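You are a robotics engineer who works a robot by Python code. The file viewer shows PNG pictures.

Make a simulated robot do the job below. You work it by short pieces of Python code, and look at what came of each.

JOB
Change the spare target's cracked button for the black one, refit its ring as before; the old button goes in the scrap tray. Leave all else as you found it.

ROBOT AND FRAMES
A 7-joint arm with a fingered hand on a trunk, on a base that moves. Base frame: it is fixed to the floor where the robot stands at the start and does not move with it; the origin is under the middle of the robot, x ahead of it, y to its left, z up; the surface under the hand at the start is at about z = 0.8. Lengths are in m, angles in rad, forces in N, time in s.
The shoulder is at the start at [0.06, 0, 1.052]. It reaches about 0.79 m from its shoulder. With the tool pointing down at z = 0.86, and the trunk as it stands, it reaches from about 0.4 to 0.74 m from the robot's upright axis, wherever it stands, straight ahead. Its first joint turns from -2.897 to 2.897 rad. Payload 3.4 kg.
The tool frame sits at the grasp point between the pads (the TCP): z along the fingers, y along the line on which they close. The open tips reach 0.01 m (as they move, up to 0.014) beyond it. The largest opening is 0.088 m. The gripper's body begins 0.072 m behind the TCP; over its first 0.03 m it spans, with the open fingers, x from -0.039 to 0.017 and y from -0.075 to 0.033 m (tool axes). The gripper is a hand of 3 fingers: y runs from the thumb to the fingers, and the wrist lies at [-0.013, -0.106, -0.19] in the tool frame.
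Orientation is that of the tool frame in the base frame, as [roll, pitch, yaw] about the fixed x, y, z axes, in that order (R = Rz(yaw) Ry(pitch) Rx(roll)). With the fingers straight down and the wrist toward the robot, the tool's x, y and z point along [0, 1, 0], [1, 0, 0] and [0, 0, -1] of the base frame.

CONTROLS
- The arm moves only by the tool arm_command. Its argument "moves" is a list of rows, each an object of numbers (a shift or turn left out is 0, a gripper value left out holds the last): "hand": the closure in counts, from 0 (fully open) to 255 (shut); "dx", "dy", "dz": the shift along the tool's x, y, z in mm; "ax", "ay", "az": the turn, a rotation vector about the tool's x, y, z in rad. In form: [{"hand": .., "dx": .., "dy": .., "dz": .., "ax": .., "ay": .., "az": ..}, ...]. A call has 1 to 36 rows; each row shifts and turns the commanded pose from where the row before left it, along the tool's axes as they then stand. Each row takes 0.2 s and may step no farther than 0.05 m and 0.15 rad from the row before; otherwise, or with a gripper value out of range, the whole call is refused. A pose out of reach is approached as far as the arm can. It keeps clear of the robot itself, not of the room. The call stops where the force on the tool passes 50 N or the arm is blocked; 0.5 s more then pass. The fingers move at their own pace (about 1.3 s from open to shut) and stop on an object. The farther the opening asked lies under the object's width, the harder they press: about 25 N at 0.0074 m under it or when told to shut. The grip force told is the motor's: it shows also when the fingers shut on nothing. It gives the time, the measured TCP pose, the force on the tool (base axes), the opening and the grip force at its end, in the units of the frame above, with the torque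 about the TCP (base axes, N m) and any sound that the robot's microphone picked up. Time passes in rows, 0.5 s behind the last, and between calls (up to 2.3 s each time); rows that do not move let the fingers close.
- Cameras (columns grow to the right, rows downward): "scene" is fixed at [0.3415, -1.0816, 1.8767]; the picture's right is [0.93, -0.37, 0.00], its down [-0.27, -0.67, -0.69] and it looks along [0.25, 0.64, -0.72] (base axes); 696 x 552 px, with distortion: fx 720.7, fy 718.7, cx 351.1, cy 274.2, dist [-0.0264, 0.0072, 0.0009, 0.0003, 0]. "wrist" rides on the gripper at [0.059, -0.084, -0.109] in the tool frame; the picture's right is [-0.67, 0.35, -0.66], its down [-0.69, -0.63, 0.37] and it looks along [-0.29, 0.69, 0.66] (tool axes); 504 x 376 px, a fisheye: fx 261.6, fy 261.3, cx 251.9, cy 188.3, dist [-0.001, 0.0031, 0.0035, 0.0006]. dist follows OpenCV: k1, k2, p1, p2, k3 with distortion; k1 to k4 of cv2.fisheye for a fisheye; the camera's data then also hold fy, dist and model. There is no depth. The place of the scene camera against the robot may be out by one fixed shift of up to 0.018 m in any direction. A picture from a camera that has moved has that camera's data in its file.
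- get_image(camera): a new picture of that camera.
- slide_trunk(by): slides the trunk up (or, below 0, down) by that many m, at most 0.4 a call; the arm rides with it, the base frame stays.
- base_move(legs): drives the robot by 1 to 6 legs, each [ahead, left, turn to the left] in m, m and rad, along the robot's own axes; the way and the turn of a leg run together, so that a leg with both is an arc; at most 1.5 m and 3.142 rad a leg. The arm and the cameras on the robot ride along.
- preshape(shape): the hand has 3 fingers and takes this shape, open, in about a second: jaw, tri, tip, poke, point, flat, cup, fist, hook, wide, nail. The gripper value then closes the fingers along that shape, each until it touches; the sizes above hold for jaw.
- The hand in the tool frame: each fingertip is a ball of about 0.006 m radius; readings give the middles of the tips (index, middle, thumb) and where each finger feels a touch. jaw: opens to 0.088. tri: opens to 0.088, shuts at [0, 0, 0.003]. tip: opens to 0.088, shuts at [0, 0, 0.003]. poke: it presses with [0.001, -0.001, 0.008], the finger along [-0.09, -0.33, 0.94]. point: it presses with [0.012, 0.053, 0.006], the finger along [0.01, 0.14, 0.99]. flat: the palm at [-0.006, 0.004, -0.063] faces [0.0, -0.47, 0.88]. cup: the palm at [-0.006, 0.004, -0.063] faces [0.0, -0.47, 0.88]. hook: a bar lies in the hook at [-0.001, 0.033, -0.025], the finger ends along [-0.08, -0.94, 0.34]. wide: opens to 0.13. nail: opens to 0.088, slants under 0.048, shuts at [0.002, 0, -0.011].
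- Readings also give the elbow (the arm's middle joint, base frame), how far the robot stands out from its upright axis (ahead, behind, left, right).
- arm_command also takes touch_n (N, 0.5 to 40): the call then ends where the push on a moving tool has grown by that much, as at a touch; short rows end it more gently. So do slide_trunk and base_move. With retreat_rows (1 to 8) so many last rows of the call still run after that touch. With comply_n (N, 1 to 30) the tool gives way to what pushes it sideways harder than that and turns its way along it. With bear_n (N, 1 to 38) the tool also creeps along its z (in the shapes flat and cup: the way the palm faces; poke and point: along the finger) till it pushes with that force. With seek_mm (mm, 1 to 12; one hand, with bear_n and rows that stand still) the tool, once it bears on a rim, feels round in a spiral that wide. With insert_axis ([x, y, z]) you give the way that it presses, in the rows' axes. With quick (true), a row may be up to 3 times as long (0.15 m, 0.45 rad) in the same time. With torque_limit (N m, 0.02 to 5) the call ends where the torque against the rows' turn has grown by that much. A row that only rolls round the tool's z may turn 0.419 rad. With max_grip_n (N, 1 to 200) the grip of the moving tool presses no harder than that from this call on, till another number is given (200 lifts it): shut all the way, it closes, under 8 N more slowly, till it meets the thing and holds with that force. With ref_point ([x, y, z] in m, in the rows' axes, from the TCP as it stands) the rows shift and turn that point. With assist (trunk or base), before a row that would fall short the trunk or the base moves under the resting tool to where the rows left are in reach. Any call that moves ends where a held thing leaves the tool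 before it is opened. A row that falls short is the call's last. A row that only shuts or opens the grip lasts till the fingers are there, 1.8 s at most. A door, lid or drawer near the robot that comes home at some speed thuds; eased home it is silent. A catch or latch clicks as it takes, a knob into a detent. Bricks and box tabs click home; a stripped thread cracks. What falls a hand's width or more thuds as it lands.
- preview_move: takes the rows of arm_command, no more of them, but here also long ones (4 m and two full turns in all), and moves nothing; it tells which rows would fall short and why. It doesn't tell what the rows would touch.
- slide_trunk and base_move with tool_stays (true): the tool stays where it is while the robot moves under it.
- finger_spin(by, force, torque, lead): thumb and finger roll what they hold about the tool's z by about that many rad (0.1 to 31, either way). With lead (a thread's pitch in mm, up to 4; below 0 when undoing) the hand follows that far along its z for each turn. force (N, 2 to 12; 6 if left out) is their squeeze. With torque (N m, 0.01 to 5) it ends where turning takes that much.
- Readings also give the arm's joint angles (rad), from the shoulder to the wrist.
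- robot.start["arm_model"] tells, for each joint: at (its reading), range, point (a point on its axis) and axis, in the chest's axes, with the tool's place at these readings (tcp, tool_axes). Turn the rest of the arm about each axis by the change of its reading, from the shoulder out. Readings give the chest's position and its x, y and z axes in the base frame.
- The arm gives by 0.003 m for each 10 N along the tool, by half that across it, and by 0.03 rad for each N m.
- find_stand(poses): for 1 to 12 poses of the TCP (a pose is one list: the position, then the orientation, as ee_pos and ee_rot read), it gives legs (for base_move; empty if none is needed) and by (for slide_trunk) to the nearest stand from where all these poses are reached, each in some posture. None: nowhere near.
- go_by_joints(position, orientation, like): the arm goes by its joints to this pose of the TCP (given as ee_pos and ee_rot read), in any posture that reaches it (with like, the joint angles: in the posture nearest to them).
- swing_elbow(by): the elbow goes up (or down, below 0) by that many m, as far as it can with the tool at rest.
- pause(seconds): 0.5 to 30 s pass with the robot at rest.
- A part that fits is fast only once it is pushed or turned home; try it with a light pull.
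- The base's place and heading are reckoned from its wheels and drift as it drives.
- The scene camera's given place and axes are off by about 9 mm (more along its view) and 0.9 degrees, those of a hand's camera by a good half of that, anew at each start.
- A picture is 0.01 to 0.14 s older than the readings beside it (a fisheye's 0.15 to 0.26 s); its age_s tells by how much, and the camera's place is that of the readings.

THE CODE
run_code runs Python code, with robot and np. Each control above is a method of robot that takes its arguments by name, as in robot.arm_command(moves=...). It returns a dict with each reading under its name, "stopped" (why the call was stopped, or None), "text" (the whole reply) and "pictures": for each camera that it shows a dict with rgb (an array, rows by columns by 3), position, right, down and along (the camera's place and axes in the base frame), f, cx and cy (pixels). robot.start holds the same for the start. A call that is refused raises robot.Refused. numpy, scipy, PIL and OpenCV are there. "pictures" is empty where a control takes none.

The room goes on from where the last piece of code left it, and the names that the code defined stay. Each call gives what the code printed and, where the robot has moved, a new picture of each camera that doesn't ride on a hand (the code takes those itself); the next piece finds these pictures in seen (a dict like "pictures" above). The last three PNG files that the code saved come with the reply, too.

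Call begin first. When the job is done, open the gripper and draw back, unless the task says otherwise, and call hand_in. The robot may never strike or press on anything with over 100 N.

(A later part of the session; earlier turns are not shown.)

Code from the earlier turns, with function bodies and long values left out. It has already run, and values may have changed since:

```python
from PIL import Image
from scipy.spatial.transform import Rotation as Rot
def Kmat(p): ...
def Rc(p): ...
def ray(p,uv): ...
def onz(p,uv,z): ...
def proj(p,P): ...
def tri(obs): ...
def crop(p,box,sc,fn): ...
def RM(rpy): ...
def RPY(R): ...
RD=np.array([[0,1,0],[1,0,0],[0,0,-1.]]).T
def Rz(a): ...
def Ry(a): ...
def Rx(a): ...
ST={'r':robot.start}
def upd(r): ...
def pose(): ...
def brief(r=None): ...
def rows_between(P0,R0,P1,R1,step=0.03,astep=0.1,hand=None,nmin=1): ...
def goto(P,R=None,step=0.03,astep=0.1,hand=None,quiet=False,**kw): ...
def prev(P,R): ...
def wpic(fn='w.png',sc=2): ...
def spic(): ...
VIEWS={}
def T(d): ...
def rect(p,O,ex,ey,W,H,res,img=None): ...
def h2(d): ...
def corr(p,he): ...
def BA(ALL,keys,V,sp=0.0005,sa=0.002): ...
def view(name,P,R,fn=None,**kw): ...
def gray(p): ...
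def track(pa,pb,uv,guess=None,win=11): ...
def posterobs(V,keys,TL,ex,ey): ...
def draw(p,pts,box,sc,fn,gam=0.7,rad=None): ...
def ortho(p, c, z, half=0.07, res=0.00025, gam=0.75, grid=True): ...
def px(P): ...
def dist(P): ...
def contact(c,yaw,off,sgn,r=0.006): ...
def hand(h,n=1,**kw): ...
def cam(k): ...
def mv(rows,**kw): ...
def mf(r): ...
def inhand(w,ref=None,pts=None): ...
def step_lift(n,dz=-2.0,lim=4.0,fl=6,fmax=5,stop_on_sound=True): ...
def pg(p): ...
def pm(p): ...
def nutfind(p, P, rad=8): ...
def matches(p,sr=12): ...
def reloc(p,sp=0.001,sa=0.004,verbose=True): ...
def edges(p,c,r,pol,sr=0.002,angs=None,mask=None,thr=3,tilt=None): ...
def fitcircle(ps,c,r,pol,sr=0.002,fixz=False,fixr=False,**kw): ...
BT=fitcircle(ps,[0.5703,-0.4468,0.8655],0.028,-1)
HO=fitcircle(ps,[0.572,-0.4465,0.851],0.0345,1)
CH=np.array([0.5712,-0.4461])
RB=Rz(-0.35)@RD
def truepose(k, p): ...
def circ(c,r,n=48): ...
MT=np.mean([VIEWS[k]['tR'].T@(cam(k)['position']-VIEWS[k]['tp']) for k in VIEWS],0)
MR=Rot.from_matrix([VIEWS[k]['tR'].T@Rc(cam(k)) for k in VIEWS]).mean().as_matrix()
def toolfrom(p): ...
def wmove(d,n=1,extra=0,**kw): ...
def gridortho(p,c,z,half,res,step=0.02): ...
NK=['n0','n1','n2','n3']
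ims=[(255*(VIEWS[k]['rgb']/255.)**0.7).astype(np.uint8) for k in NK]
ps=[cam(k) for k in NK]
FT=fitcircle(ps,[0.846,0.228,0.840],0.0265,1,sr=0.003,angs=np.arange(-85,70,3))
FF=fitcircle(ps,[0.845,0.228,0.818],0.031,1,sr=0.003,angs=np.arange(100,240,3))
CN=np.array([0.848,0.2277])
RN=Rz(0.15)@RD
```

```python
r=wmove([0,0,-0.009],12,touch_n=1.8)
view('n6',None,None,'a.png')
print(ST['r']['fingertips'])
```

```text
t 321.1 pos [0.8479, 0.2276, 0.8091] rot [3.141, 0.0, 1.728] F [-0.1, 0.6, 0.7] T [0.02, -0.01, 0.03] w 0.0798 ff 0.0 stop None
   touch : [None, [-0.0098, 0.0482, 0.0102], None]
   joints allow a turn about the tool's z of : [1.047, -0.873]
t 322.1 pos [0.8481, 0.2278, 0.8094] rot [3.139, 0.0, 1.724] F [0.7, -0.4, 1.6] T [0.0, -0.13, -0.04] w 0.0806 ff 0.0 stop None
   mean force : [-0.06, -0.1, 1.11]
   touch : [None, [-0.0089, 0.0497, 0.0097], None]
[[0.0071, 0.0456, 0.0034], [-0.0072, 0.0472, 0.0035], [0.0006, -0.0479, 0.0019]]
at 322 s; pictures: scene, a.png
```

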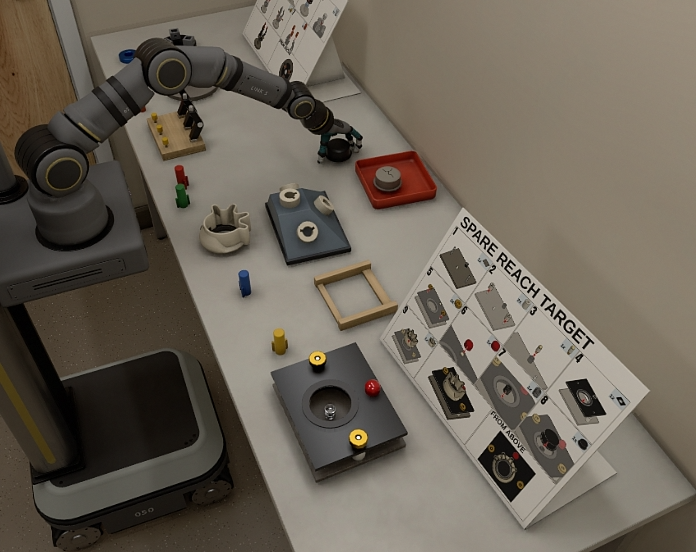

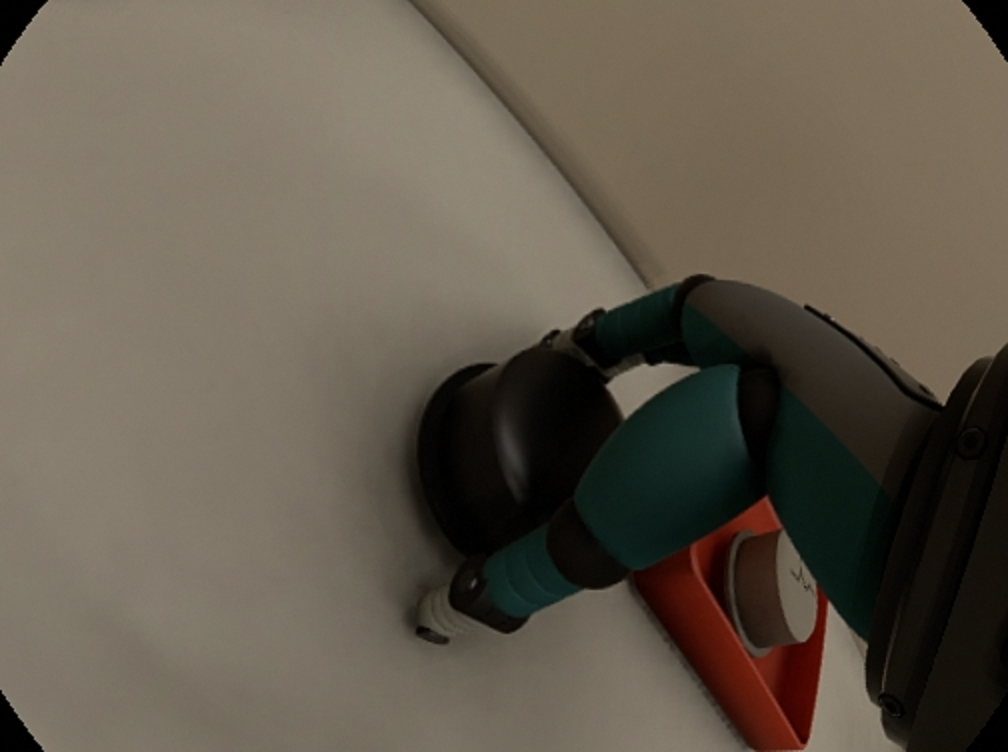

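```python
goto([0.8485,0.228,0.832],RN,step=0.005)
view('n7',None,None,None)
ps=[cam(k) for k in ('n4','n5','n6','n7')]
fitcircle(ps,[0.848,0.2277,0.8355],0.028,1,fixz=True,fixr=True,angs=np.arange(-85,90,3))
fitcircle(ps,[0.848,0.2277,0.8098],0.0323,1,fixz=True,fixr=True,angs=np.arange(90,200,3));
fitcircle(ps[-1:],[0.848,0.2277,0.8355],0.028,1,fixz=True,fixr=True,angs=np.arange(-85,90,3))
fitcircle(ps[-1:],[0.848,0.2277,0.8098],0.0323,1,fixz=True,fixr=True,angs=np.arange(90,200,3));
print(toolfrom(cam('n7'))[0])
r=mv([{'hand':60},{},{}])
r=mv([{'hand':255},{},{},{}],max_grip_n=4); print(r['fingertips'])
view('n8',None,None,None); print(ST['r']['fingertips'])
Image.fromarray(np.hstack([draw(cam(k),np.vstack([circ([0.8485,0.228,0.8355],0.028),circ([0.8485,0.228,0.8098],0.0323)]),(170,150,330,330),5,None,gam=0.5) for k in('n7','n8')])).save('a.png')
```

```text
t 323.6 pos [0.8484, 0.2272, 0.8321] rot [-3.136, -0.005, 1.721] F [-0.4, 0.7, 0.7] T [-0.01, 0.01, -0.02] w 0.0798 ff 0.1 stop None
   joints allow a turn about the tool's z of : [1.047, -0.873]
t 324.6 pos [0.8484, 0.227, 0.8322] rot [-3.136, -0.005, 1.719] F [-0.1, -0.2, -0.4] T [0.02, 0.02, 0.01] w 0.0798 ff 0.0 stop None
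   mean force : [-0.27, -0.07, 0.13]
circle [0.8486 0.2286 0.8355 0.028 ] n [44, 14, 3, 3] med mm 0.111
circle [0.848  0.2276 0.8098 0.0323] n [20, 28, 31, 36] med mm 0.282
circle [0.8467 0.2272 0.8355 0.028 ] n [34] med mm 0.095
circle [0.8478 0.2268 0.8098 0.0323] n [35] med mm 0.09
[0.8475 0.2259 0.8309]
t 325.8 pos [0.8484, 0.227, 0.8322] rot [-3.136, -0.005, 1.719] F [0.3, 0.0, 0.6] T [-0.01, 0.0, 0.0] w 0.0657 ff 0.1 stop None
   mean force : [-0.02, -0.01, -0.16]
   joints allow a turn about the tool's z of : [1.047, -0.873]
t 327.6 pos [0.8484, 0.227, 0.8323] rot [-3.136, -0.005, 1.719] F [-0.6, -0.1, -0.9] T [0.03, 0.0, 0.02] w 0.0514 ff 4.0 stop None
   mean force : [-0.19, -0.14, 0.15]
   touch : [[0.0067, 0.0273, 0.0035], [-0.0056, 0.0276, 0.0033], [0.0017, -0.0273, 0.0037]]
   joints allow a turn about the tool's z of : [1.047, -0.873]
[[0.0069, 0.0308, 0.0038], [-0.0067, 0.0323, 0.0028], [0.0004, -0.033, 0.0031]]
t 328.6 pos [0.8484, 0.227, 0.8323] rot [-3.136, -0.005, 1.719] F [0.1, -0.9, 0.1] T [0.01, -0.03, 0.02] w 0.0516 ff 4.5 stop None
   mean force : [-0.03, -0.07, 0.07]
   touch : [[0.0058, 0.0274, 0.0035], [-0.0068, 0.0275, 0.0036], [0.0013, -0.0277, 0.0024]]
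[[0.0071, 0.0306, 0.0028], [-0.0076, 0.031, 0.0026], [0.0012, -0.0331, 0.0034]]
at 329 s; pictures: scene, a.png
```

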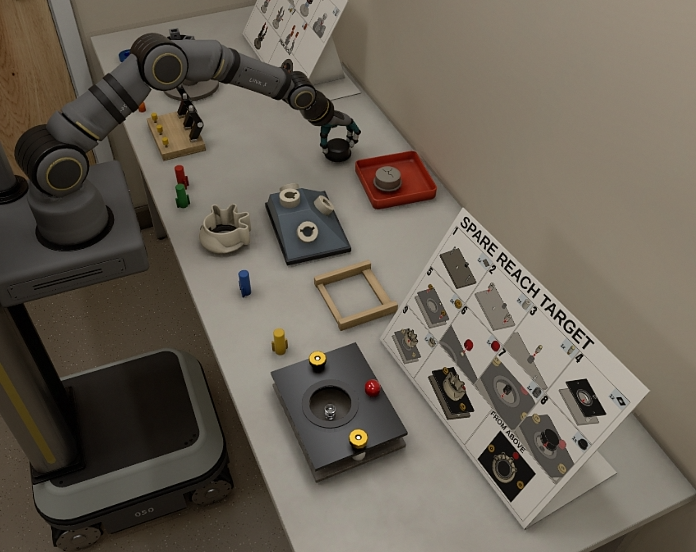

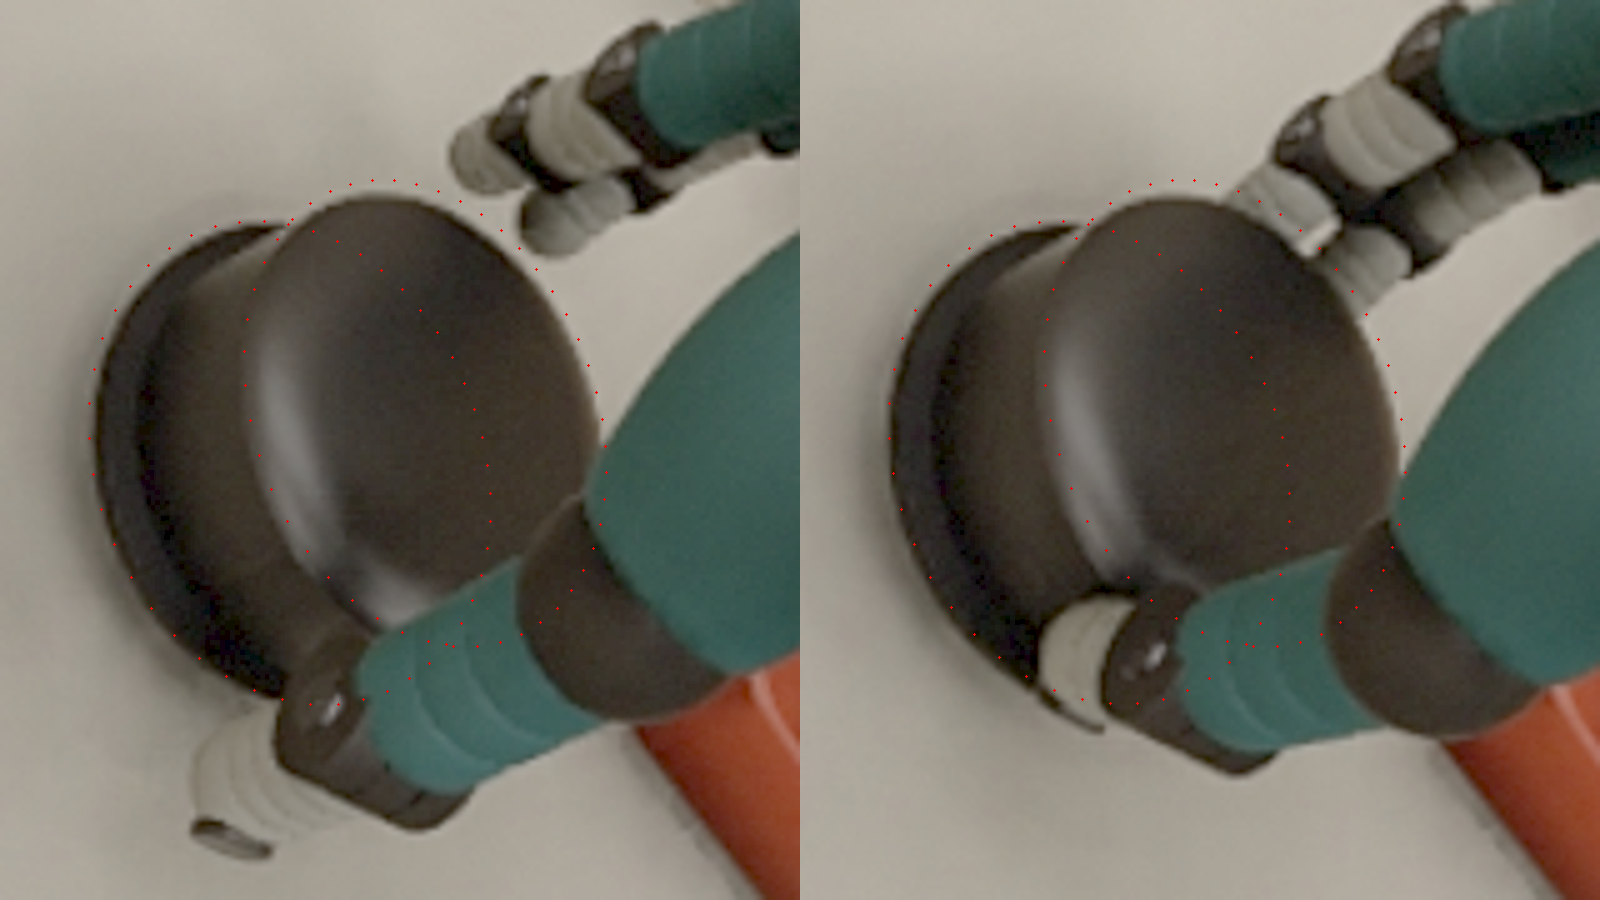

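```python
r=mv([{'dz':-2.0}]*6+[{},{}],max_grip_n=5)
r=mv([{'dz':-5.0}]*6+[{},{}])
view('n9',None,None,None); print(ST['r']['fingertips'])
def toolcam(w):
    # camera in a frame with origin at TCP, x=tool y, y=tool x, z=-tool z
    q=dict(w); q['position']=RD@MT; q['right'],q['down'],q['along']=(RD@MR).T; return q
def btnfit(w):
    q=toolcam(w)
    a=fitcircle([q],[0,0,0.0035],0.028,1,fixz=True,fixr=True,angs=np.arange(-85,100,3),thr=5)
    b=fitcircle([q],[0,0,-0.022],0.0323,1,fixz=True,fixr=True,angs=np.arange(80,190,3),thr=5)
    return a,b
for k in('n7','n8','n9'): a,b=btnfit(VIEWS[k])
Image.fromarray(np.hstack([draw(toolcam(VIEWS[k]),np.vstack([circ([0,0,0.0035],0.028),circ([0,0,-0.022],0.0323)]),(170,150,330,330),5,None,gam=0.5) for k in('n8','n9')])).save('a.png')
```

```text
t 330.3 pos [0.8488, 0.2287, 0.843] rot [-3.136, -0.005, 1.721] F [0.1, -0.3, -0.2] T [0.0, 0.01, 0.01] w 0.0516 ff 4.7 stop None
   mean force : [0.24, -0.2, 0.29]
   touch : [[0.0066, 0.0266, 0.0026], [-0.0057, 0.0267, 0.0035], [0.0011, -0.0279, 0.0031]]
   joints allow a turn about the tool's z of : [1.047, -0.873]
t 332.0 pos [0.8504, 0.2283, 0.8731] rot [-3.136, -0.005, 1.721] F [-0.5, 0.2, -0.1] T [0.0, 0.01, 0.01] w 0.0516 ff 4.8 stop None
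   mean force : [-0.05, 0.1, -0.27]
   touch : [[0.0077, 0.0265, 0.0022], [-0.007, 0.0264, 0.0044], [0.0006, -0.0279, 0.003]]
   joints allow a turn about the tool's z of : [1.047, -0.873]
t 333.0 pos [0.8502, 0.2282, 0.873] rot [-3.136, -0.005, 1.719] F [0.5, 0.9, -0.9] T [0.02, -0.01, 0.01] w 0.0516 ff 4.7 stop None
   mean force : [0.03, 0.3, -0.57]
   touch : [[0.0078, 0.0266, 0.0027], [-0.0061, 0.0264, 0.0041], [0.0005, -0.0284, 0.0034]]
[[0.0071, 0.0306, 0.0028], [-0.0071, 0.0308, 0.0045], [-0.0006, -0.0334, 0.0023]]
circle [0.0009 0.0008 0.0035 0.028 ] n [39] med mm 0.111
circle [ 0.0009  0.0006 -0.022   0.0323] n [36] med mm 0.096
circle [0.0001 0.0012 0.0035 0.028 ] n [40] med mm 0.197
circle [ 0.0003  0.001  -0.022   0.0323] n [36] med mm 0.018
circle [-0.0003  0.0013  0.0035  0.028 ] n [43] med mm 0.095
circle [ 0.0002  0.001  -0.022   0.0323] n [36] med mm 0.096
at 333 s; pictures: scene, a.png
```

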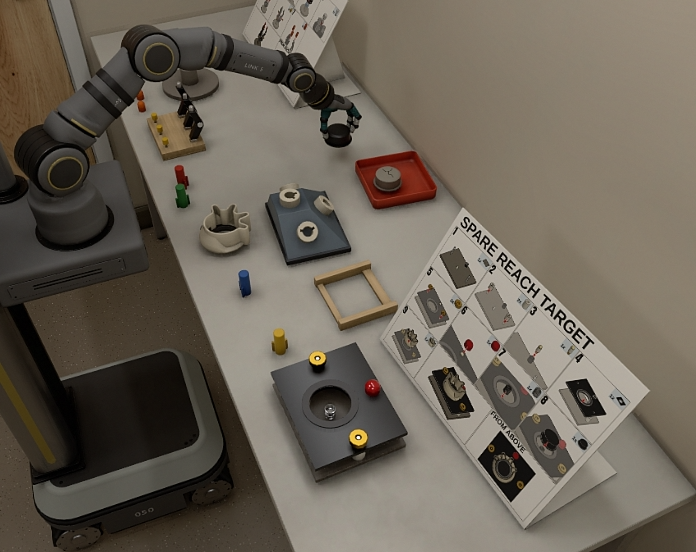

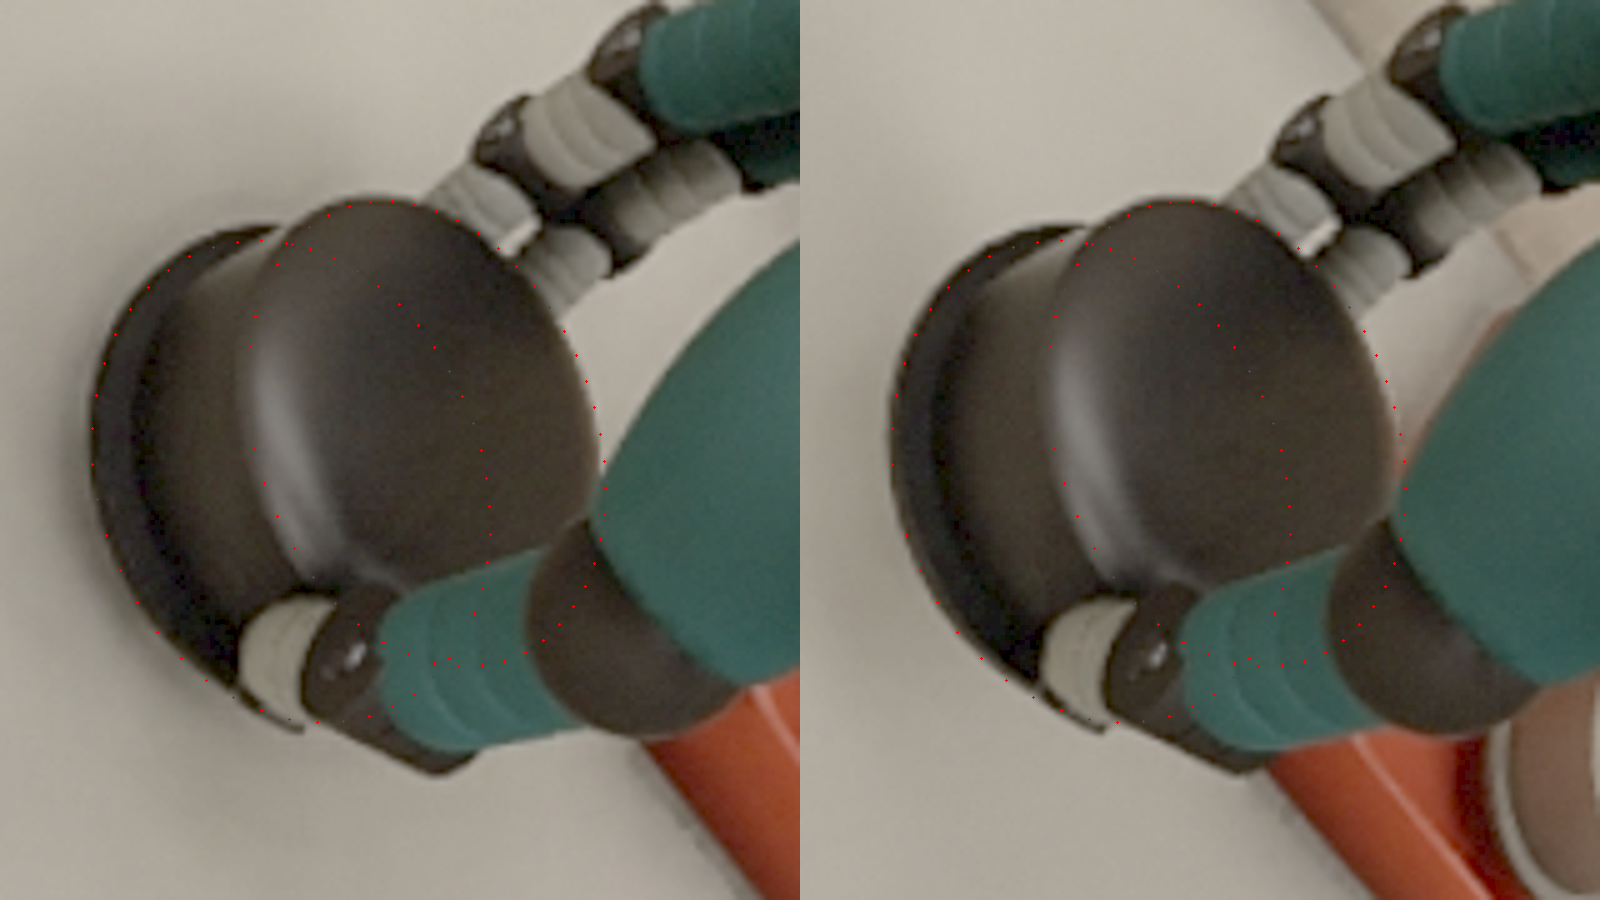

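```python
goto([0.84,0.22,0.99],RN,step=0.012)
goto([0.66,0.10,1.0],RD,step=0.015)
r=upd(robot.base_move(legs=[[-0.07,0,0],[-0.05,-0.395,0]])); brief(); print(r['robot x, y, heading'])
view('r0',[0.60,-0.50,0.99],RD,'a.png',step=0.015)
p=reloc(cam('r0'),sp=0.02,sa=0.03)
```

```text
t 335.5 pos [0.8391, 0.2209, 0.9898] rot [-3.138, 0.006, 1.725] F [-0.2, 0.7, -1.2] T [-0.02, 0.0, 0.01] w 0.0516 ff 5.6 stop None
   touch : [[0.0073, 0.027, 0.0035], [-0.0062, 0.0263, 0.0041], [0.0016, -0.0279, 0.0024]]
   joints allow a turn about the tool's z of : [1.047, -0.873]
t 339.9 pos [0.6592, 0.0993, 1.0012] rot [3.14, -0.004, 1.568] F [0.5, 0.7, -0.3] T [0.0, 0.04, 0.0] w 0.0501 ff 5.0 stop None
   touch : [[0.0056, 0.0272, 0.0025], [-0.006, 0.0268, 0.0022], [0.0013, -0.0282, 0.002]]
   joints allow a turn about the tool's z of : [0.0, 0.0]
t 343.1 pos [0.5376, -0.2932, 1.0003] rot [3.136, 0.001, 1.569] F [-0.1, 1.1, -1.0] T [-0.02, -0.01, 0.0] w 0.0501 ff 5.3 stop None
   touch : [[0.0059, 0.0268, 0.0032], [-0.0064, 0.0272, 0.0034], [0.001, -0.0288, 0.0019]]
[0.0601, -0.2966, -0.001]
t 347.6 pos [0.6011, -0.501, 0.9904] rot [3.136, 0.001, 1.569] F [-0.4, 0.7, 0.1] T [-0.03, 0.0, 0.01] w 0.0501 ff 4.9 stop None
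   mean force : [0.01, 0.11, -0.13]
   touch : [[0.0062, 0.0262, 0.0031], [-0.0058, 0.0273, 0.0034], [0.0008, -0.0287, 0.0017]]
reloc n 51 nuts 2 med 0.03 dpos [ 0.0003 -0.003   0.0019] drot [ 0.001   0.0037 -0.0018]
at 348 s; pictures: scene, a.png
```

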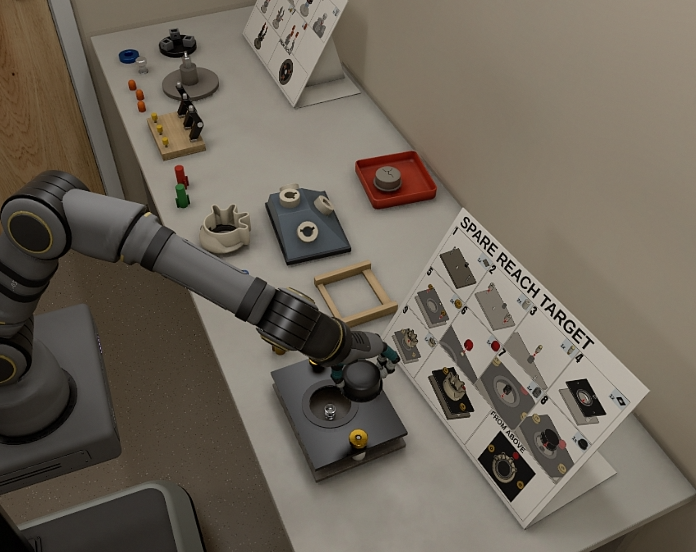

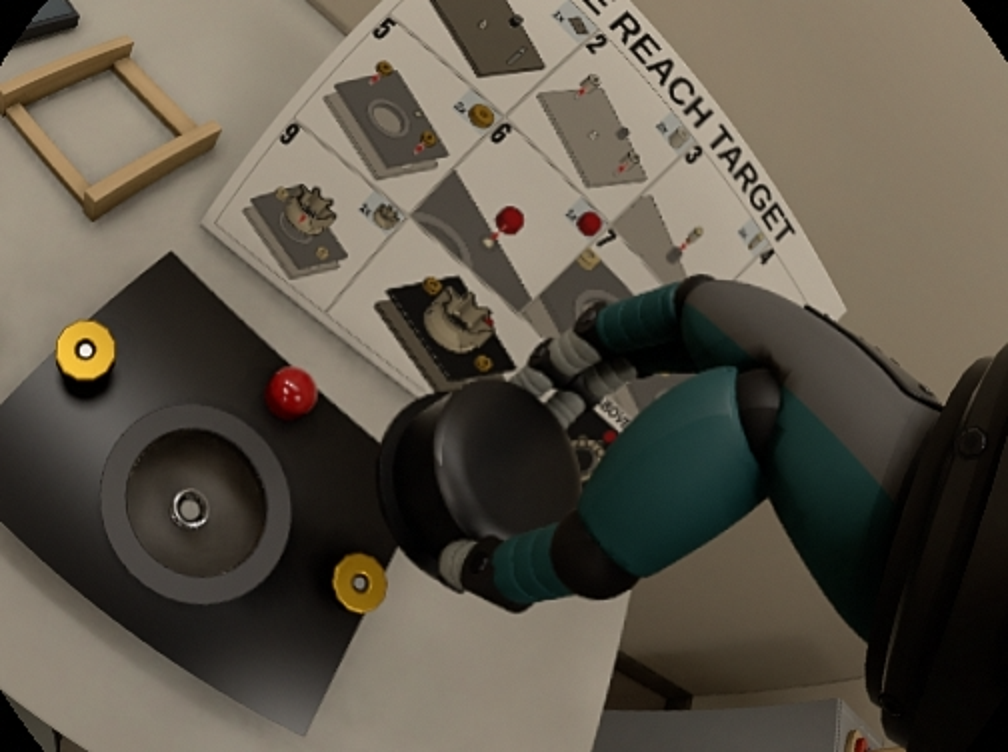

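```python
pr0=p; pc4=reloc(cam('c4'))
view('r1',[0.56,-0.62,0.95],RB,'b.png',step=0.015)
a,b=btnfit(VIEWS['r1'])
i1=draw(toolcam(VIEWS['r1']),np.vstack([circ(a[:3],0.028),circ(b[:3],0.0323)]),(170,150,330,330),4,None,gam=0.5)
im=np.hstack([ortho(q,CH,z,half=0.018,res=0.0001) for q in (pr0,pc4) for z in (0.845,0.835)])
Image.fromarray(im).save('a.png');Image.fromarray(i1).save('c.png')
```

```text
reloc n 63 nuts 1 med 0.03 dpos [ 0.0009 -0.0003  0.0005] drot [-0.0005 -0.0004  0.0016]
t 350.9 pos [0.559, -0.6189, 0.9484] rot [-3.138, 0.003, 1.221] F [0.6, -0.4, -0.9] T [0.0, 0.01, 0.02] w 0.0503 ff 5.1 stop None
   mean force : [0.25, 0.2, -0.48]
   touch : [[0.0059, 0.0271, 0.0032], [-0.0068, 0.0278, 0.0031], [0.0005, -0.0279, 0.0023]]
circle [0.0001 0.001  0.0035 0.028 ] n [42] med mm 0.121
circle [ 0.0004  0.0007 -0.022   0.0323] n [36] med mm 0.006
at 351 s; pictures: scene, b.png, a.png, c.png
```

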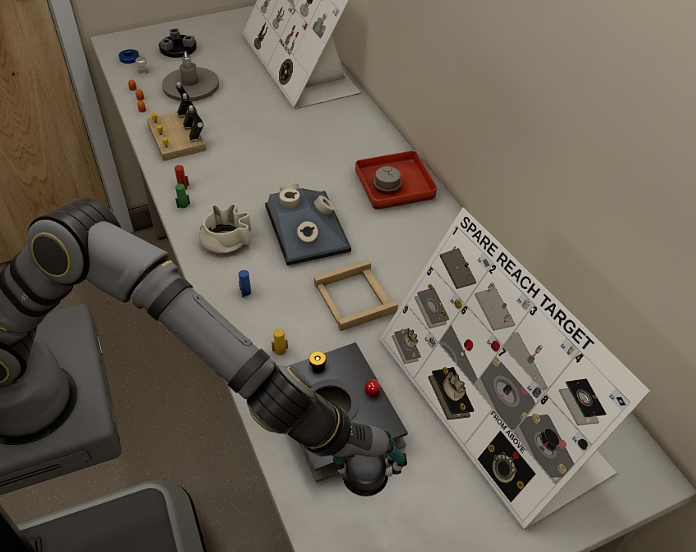

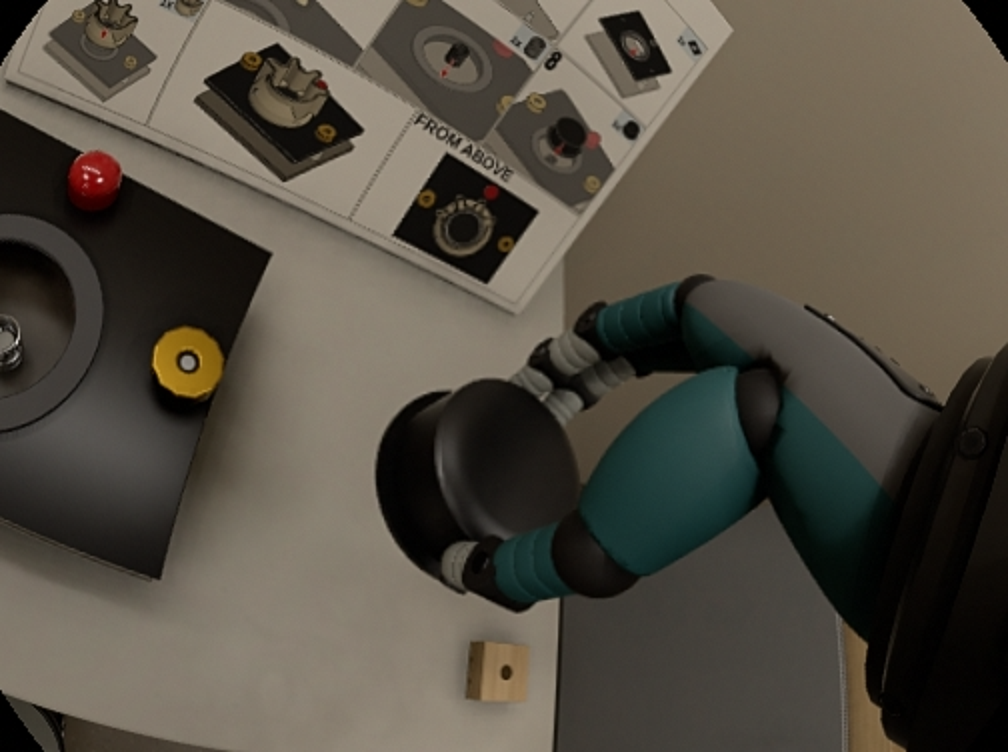

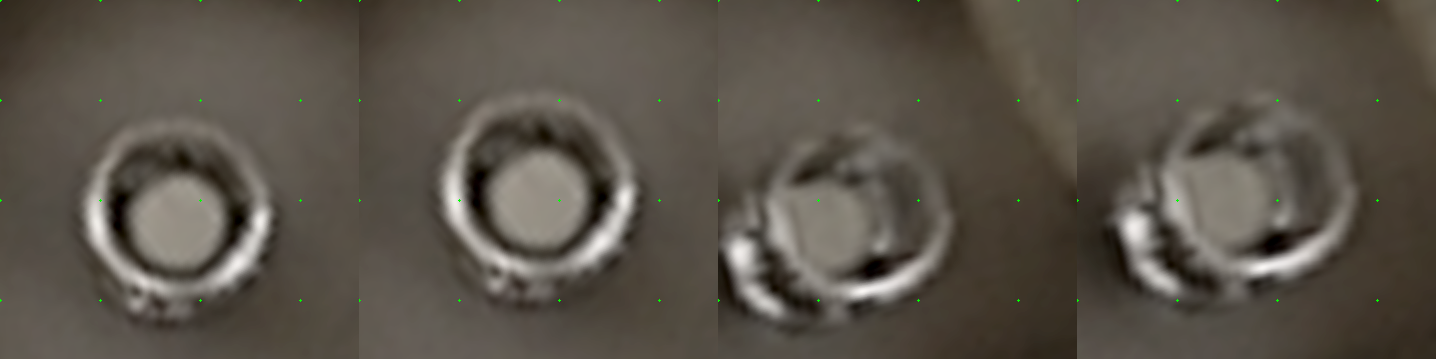

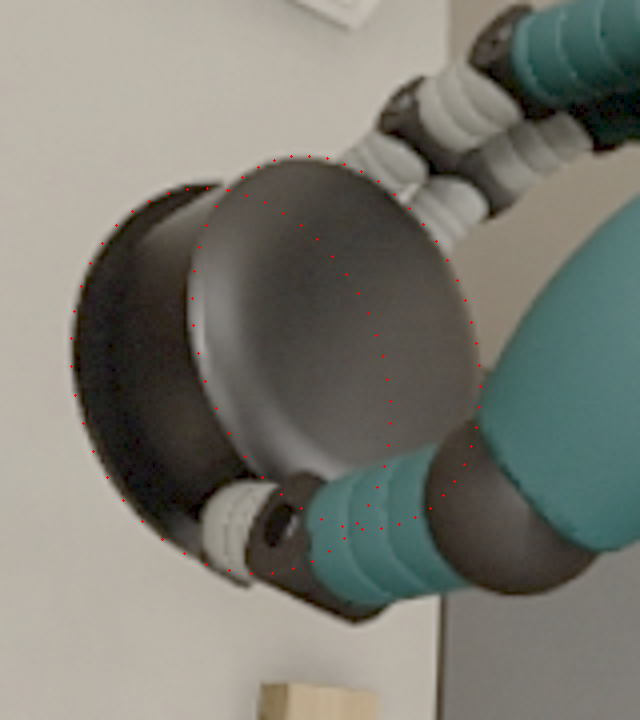

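```python
OFFB=np.array([0.0008,0.0003,0.03])  # tool frame, point on the button axis
def where(name,sp=0.005,sa=0.01):
    view(name,None,None,None); p=reloc(cam(name),sp=sp,sa=sa); P_,R_=toolfrom(p); return p,P_,R_
def align(name,off,target,Rt,n=3,tol=0.0004,**kw):
    for i in range(n):
        p,P_,R_=where(name)
        e=np.r_[target-(P_+R_@off)[:2],0]; rv=Rot.from_matrix(R_.T@Rt).as_rotvec()
        print('true tcp',P_,'err',e*1000,'rot err',rv)
        if (np.linalg.norm(e)<tol and np.linalg.norm(rv)<0.005) or i==n-1: break
        e=np.r_[target-(P_+Rt@off)[:2],0]; t=R_.T@e*1000
        upd(robot.arm_command(moves=[dict(dx=t[0],dy=t[1],dz=t[2],ax=rv[0],ay=rv[1],az=rv[2])],**kw))
    return p,P_,R_
goto([CH[0],CH[1]+0.002,0.95],RB,step=0.015)
goto([CH[0],CH[1]+0.002,0.895],RB,step=0.008,touch_n=3)
p,P_,R_=align('r2',OFFB,CH,RB)
draw(p,np.vstack([circ(HO[:3],HO[3]),circ(P_+R_@[0.0007,0.0004,0.022],0.0323)]),(110,110,340,340),5,'a.png',gam=0.5);
```

```text
t 353.9 pos [0.5718, -0.4458, 0.9528] rot [-3.139, 0.003, 1.221] F [-0.2, 0.6, 0.1] T [0.05, 0.01, 0.0] w 0.0508 ff 4.9 stop None
   touch : [[0.0063, 0.0277, 0.0027], [-0.0057, 0.0268, 0.0035], [0.0015, -0.0279, 0.0028]]
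   joints allow a turn about the tool's z of : [2.443, -2.269]
t 356.6 pos [0.5712, -0.4434, 0.8939] rot [-3.139, -0.004, 1.219] F [-0.4, 0.1, -1.3] T [-0.03, -0.01, -0.02] w 0.0508 ff 5.1 stop None
   touch : [[0.0061, 0.027, 0.0027], [-0.006, 0.0268, 0.0036], [0.0017, -0.0279, 0.003]]
   joints allow a turn about the tool's z of : [2.618, -2.618]
t 357.6 pos [0.5712, -0.4434, 0.8941] rot [-3.139, -0.004, 1.219] F [-0.4, 0.1, -0.6] T [0.02, -0.01, -0.01] w 0.0508 ff 4.7 stop None
   mean force : [-0.03, 0.29, -0.05]
   touch : [[0.0073, 0.0264, 0.0029], [-0.0071, 0.0276, 0.0031], [0.0014, -0.028, 0.0027]]
reloc n 62 nuts 1 med 0.03 dpos [-0.0007 -0.0034  0.0017] drot [ 0.0018  0.001  -0.0039]
true tcp [ 0.5687 -0.4478  0.8948] err [1.9856 0.8245 0.    ] rot err [-0.004  -0.0053 -0.0027]
t 359.2 pos [0.5729, -0.4434, 0.8928] rot [3.137, 0.002, 1.22] F [0.3, -0.5, -1.0] T [0.01, 0.01, -0.01] w 0.0511 ff 4.9 stop None
   mean force : [0.02, 0.06, -0.44]
   touch : [[0.0071, 0.0263, 0.0026], [-0.0072, 0.0262, 0.0036], [0.0012, -0.0283, 0.0035]]
reloc n 60 nuts 1 med 0.02 dpos [-0.002  -0.0043  0.0015] drot [ 0.0007 -0.0002 -0.0022]
true tcp [ 0.5709 -0.4474  0.8946] err [-0.2989  0.8181  0.    ] rot err [ 0.0047  0.0041 -0.0027]
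t 360.8 pos [0.5732, -0.4424, 0.8937] rot [-3.141, -0.007, 1.23] F [0.4, 0.1, -1.1] T [0.01, 0.0, -0.02] w 0.0515 ff 5.0 stop None
   mean force : [0.11, 0.06, -0.25]
   touch : [[0.0066, 0.0261, 0.0034], [-0.0068, 0.0263, 0.0026], [0.0, -0.0287, 0.0032]]
reloc n 60 nuts 1 med 0.03 dpos [ 0.0001 -0.0038  0.0004] drot [ 0.0007  0.0016 -0.0031]
true tcp [ 0.571  -0.4459  0.8943] err [-0.3117 -1.0051  0.    ] rot err [-0.0035 -0.0047  0.0059]
at 361 s; pictures: scene, a.png
```

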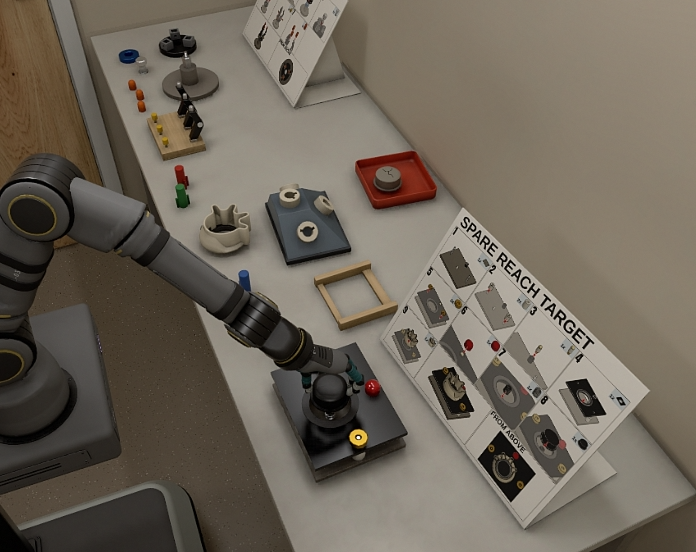

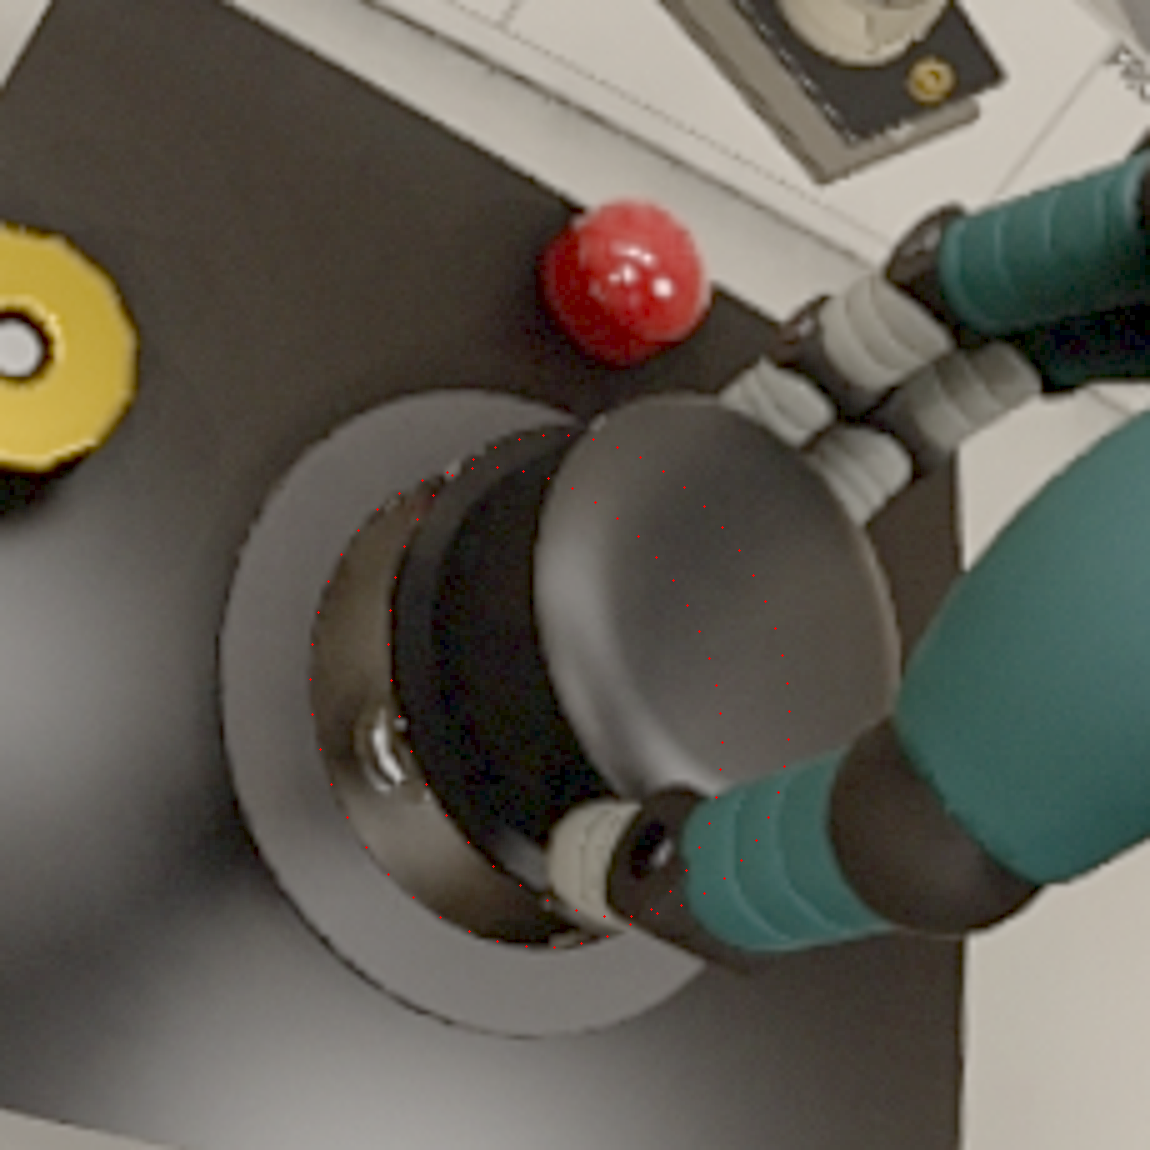

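```python
r=wmove([-0.0001,-0.0005,-0.016],8,touch_n=2)
p,P_,R_=align('r3',OFFB,CH,RB,n=1)
if not r['stopped']:
    e=CH-(P_+R_@OFFB)[:2]
    r=wmove([e[0]*0.6,e[1]*0.6,-0.006],6,touch_n=2)
    p,P_,R_=align('r4',OFFB,CH,RB,n=1)
draw(p,np.vstack([circ(HO[:3],HO[3]),circ(P_+R_@[0.0007,0.0004,0.022],0.0323)]),(110,110,340,340),5,'a.png',gam=0.5);
```

```text
t 362.9 pos [0.5725, -0.4431, 0.8771] rot [-3.141, -0.005, 1.23] F [-0.2, 0.3, -1.1] T [0.0, 0.0, -0.01] w 0.0519 ff 4.8 stop None
   touch : [[0.0063, 0.0275, 0.0031], [-0.007, 0.0269, 0.0028], [0.0018, -0.0272, 0.0025]]
   joints allow a turn about the tool's z of : [2.618, -2.618]
t 363.9 pos [0.5725, -0.4431, 0.8772] rot [-3.141, -0.007, 1.23] F [0.1, 0.7, 0.2] T [-0.03, 0.01, 0.02] w 0.0521 ff 5.2 stop None
   mean force : [0.06, -0.21, -0.52]
   touch : [[0.0063, 0.0265, 0.003], [-0.0062, 0.0274, 0.0031], [0.0011, -0.0275, 0.0029]]
reloc n 63 nuts 1 med 0.03 dpos [-0.0014 -0.0038  0.0019] drot [-0.0002  0.0005 -0.0026]
true tcp [ 0.5706 -0.4475  0.8786] err [0.0578 0.5847 0.    ] rot err [-0.0034 -0.0049  0.0059]
t 365.7 pos [0.5726, -0.4416, 0.8726] rot [-3.141, -0.005, 1.23] F [0.3, 0.8, 0.1] T [-0.03, 0.02, 0.01] w 0.0521 ff 5.0 stop None
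   touch : [[0.0054, 0.0274, 0.0027], [-0.0061, 0.0274, 0.0033], [0.0012, -0.0278, 0.0027]]
   joints allow a turn about the tool's z of : [2.618, -2.618]
t 366.7 pos [0.5722, -0.4418, 0.8725] rot [-3.141, -0.007, 1.23] F [0.5, 0.4, 0.8] T [0.02, -0.03, 0.0] w 0.0521 ff 5.3 stop None
   mean force : [-0.03, -0.02, -0.55]
   touch : [[0.0061, 0.0266, 0.0023], [-0.006, 0.0274, 0.0031], [0.0005, -0.0277, 0.0032]]
reloc n 61 nuts 1 med 0.03 dpos [-0.0011 -0.0037  0.0022] drot [ 0.0009  0.0019 -0.0021]
true tcp [ 0.5706 -0.4467  0.873 ] err [ 0.1173 -0.1952  0.    ] rot err [-0.0038 -0.0048  0.006 ]
at 367 s; pictures: scene, a.png
```

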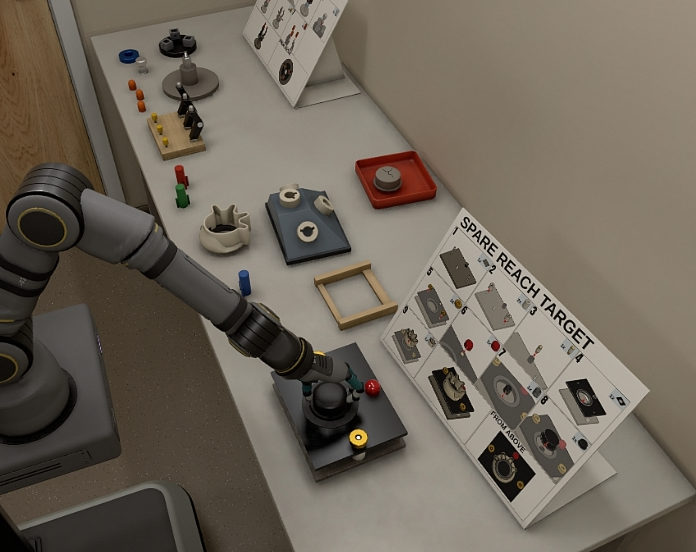

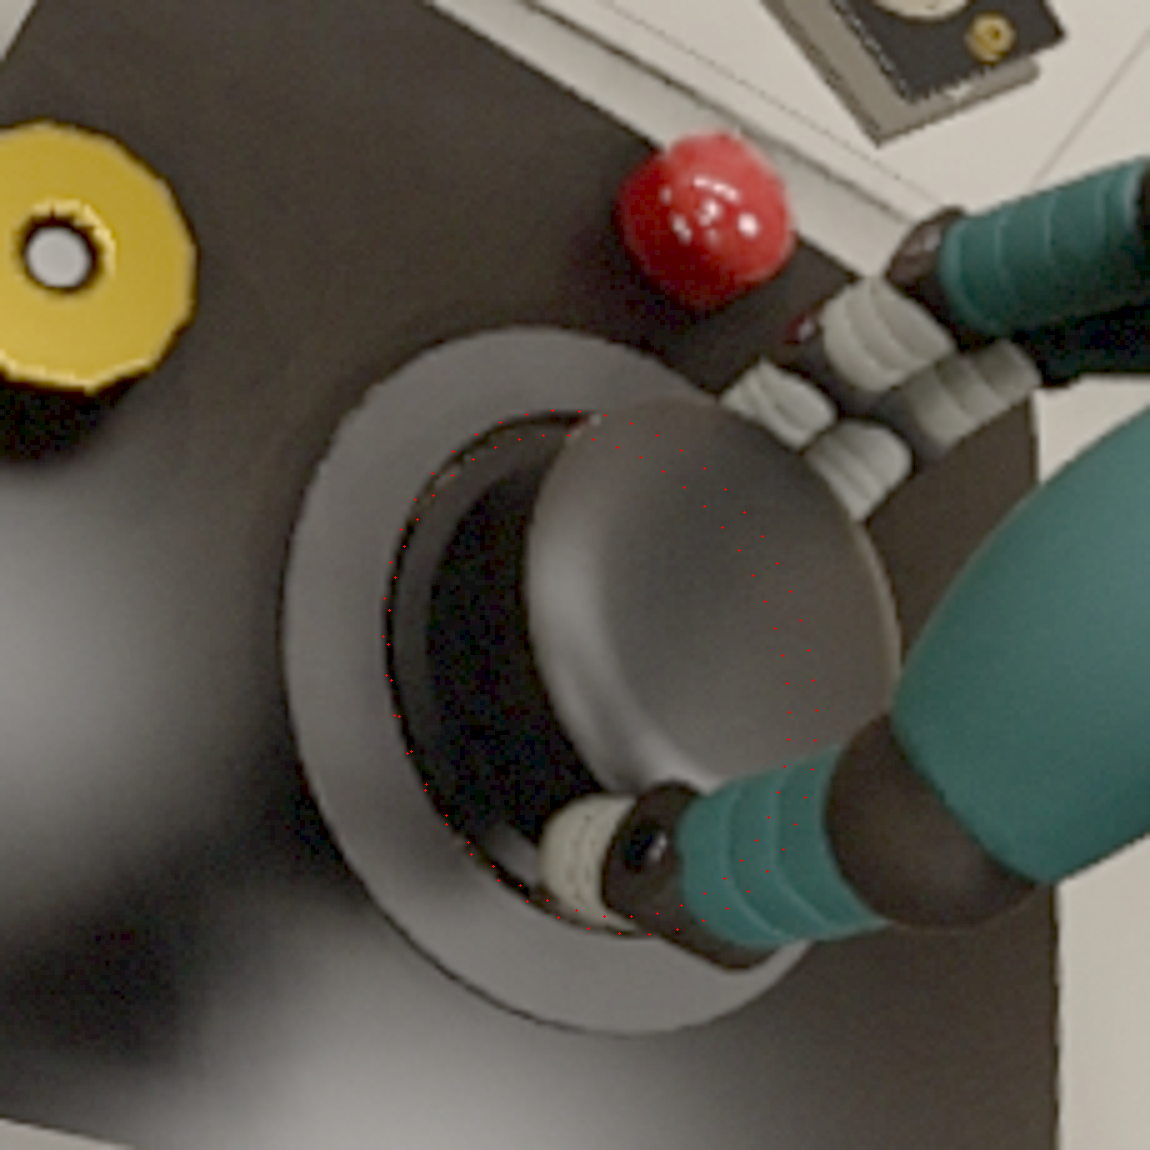

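```python
for i in range(10):
    r=upd(robot.arm_command(moves=[{'dz':1.5},{},{},{},{},{}],touch_n=3))
    print(r['ee_pos'],mf(r),r['torque'],r['grip_width'],r['stopped'],r.get('heard'),r.get('touch'))
    if r['stopped'] or np.linalg.norm(mf(r))>1.2: break
p,P_,R_=align('r5',OFFB,CH,RB,n=1)
draw(p,np.vstack([circ(HO[:3],HO[3]),circ(BT[:3],BT[3])]),(110,110,340,340),5,'a.png',gam=0.5);
```

```text
[0.5722, -0.4418, 0.8708] [0.05, 0.1, -0.2] [-0.01, -0.02, 0.02] 0.0525 None None [[0.006, 0.0274, 0.0027], [-0.0055, 0.0267, 0.0024], [0.0003, -0.0276, 0.0031]]
[0.5706, -0.4431, 0.8695] [0.08, 0.06, -0.48] [-0.05, 0.0, 0.01] 0.0525 None None [[0.0066, 0.027, 0.0031], [-0.0055, 0.0268, 0.0018], [0.0014, -0.0276, 0.003]]
[0.5717, -0.4424, 0.8673] [0.16, 0.04, -0.32] [0.01, 0.04, 0.0] 0.0503 None None [[0.0073, 0.0272, 0.0037], [-0.0069, 0.0266, 0.003], [-0.0005, -0.0282, 0.0018]]
[0.5706, -0.4434, 0.8668] [0.19, -0.02, -0.39] [0.01, -0.05, -0.03] 0.0503 None None [[0.0069, 0.0272, 0.0031], [-0.0071, 0.0273, 0.0032], [-0.0002, -0.0277, 0.0017]]
[0.5708, -0.4424, 0.8648] [-0.07, -0.39, -0.38] [-0.01, 0.02, -0.01] 0.0502 None None [[0.007, 0.027, 0.0032], [-0.0066, 0.0275, 0.0023], [0.0026, -0.0283, 0.0009]]
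[0.5719, -0.4428, 0.8634] [-0.19, -0.13, -0.25] [0.02, -0.01, 0.01] 0.0509 None None [[0.007, 0.0272, 0.0025], [-0.0068, 0.027, 0.0019], [0.0006, -0.0283, 0.0022]]
[0.5725, -0.4433, 0.8609] [0.37, 0.16, -0.43] [-0.01, 0.02, -0.02] 0.0483 None None [[0.0064, 0.0268, 0.0039], [-0.0062, 0.0258, 0.0029], [0.0007, -0.028, 0.0022]]
[0.5727, -0.442, 0.8605] [0.14, -0.19, 0.0] [-0.01, 0.02, 0.03] 0.0448 None None [[0.0073, 0.0267, 0.0041], [-0.0075, 0.0267, 0.0031], [0.0004, -0.028, 0.0019]]
[0.5727, -0.4432, 0.8593] [0.23, -0.59, 1.63] [0.0, -0.04, -0.02] 0.0448 None None [[0.0065, 0.0269, 0.0042], [-0.0068, 0.0277, 0.0027], [-0.0001, -0.0277, 0.0017]]
t 380.4 pos [0.5727, -0.4431, 0.8593] rot [-3.141, -0.007, 1.23] F [-0.5, -0.7, 1.2] T [0.01, 0.01, -0.05] w 0.0448 ff 5.5 stop None
   mean force : [0.23, -0.82, 2.09]
   touch : [[0.0069, 0.0267, 0.0041], [-0.0068, 0.027, 0.0035], [0.0, -0.0282, 0.0018]]
reloc n 60 nuts 1 med 0.03 dpos [-0.0006 -0.0038  0.0014] drot [ 0.0013  0.0033 -0.0022]
true tcp [ 0.5705 -0.4465  0.8604] err [ 0.1646 -0.4475  0.    ] rot err [-0.0032 -0.0051  0.006 ]
at 380 s; pictures: scene, a.png
```

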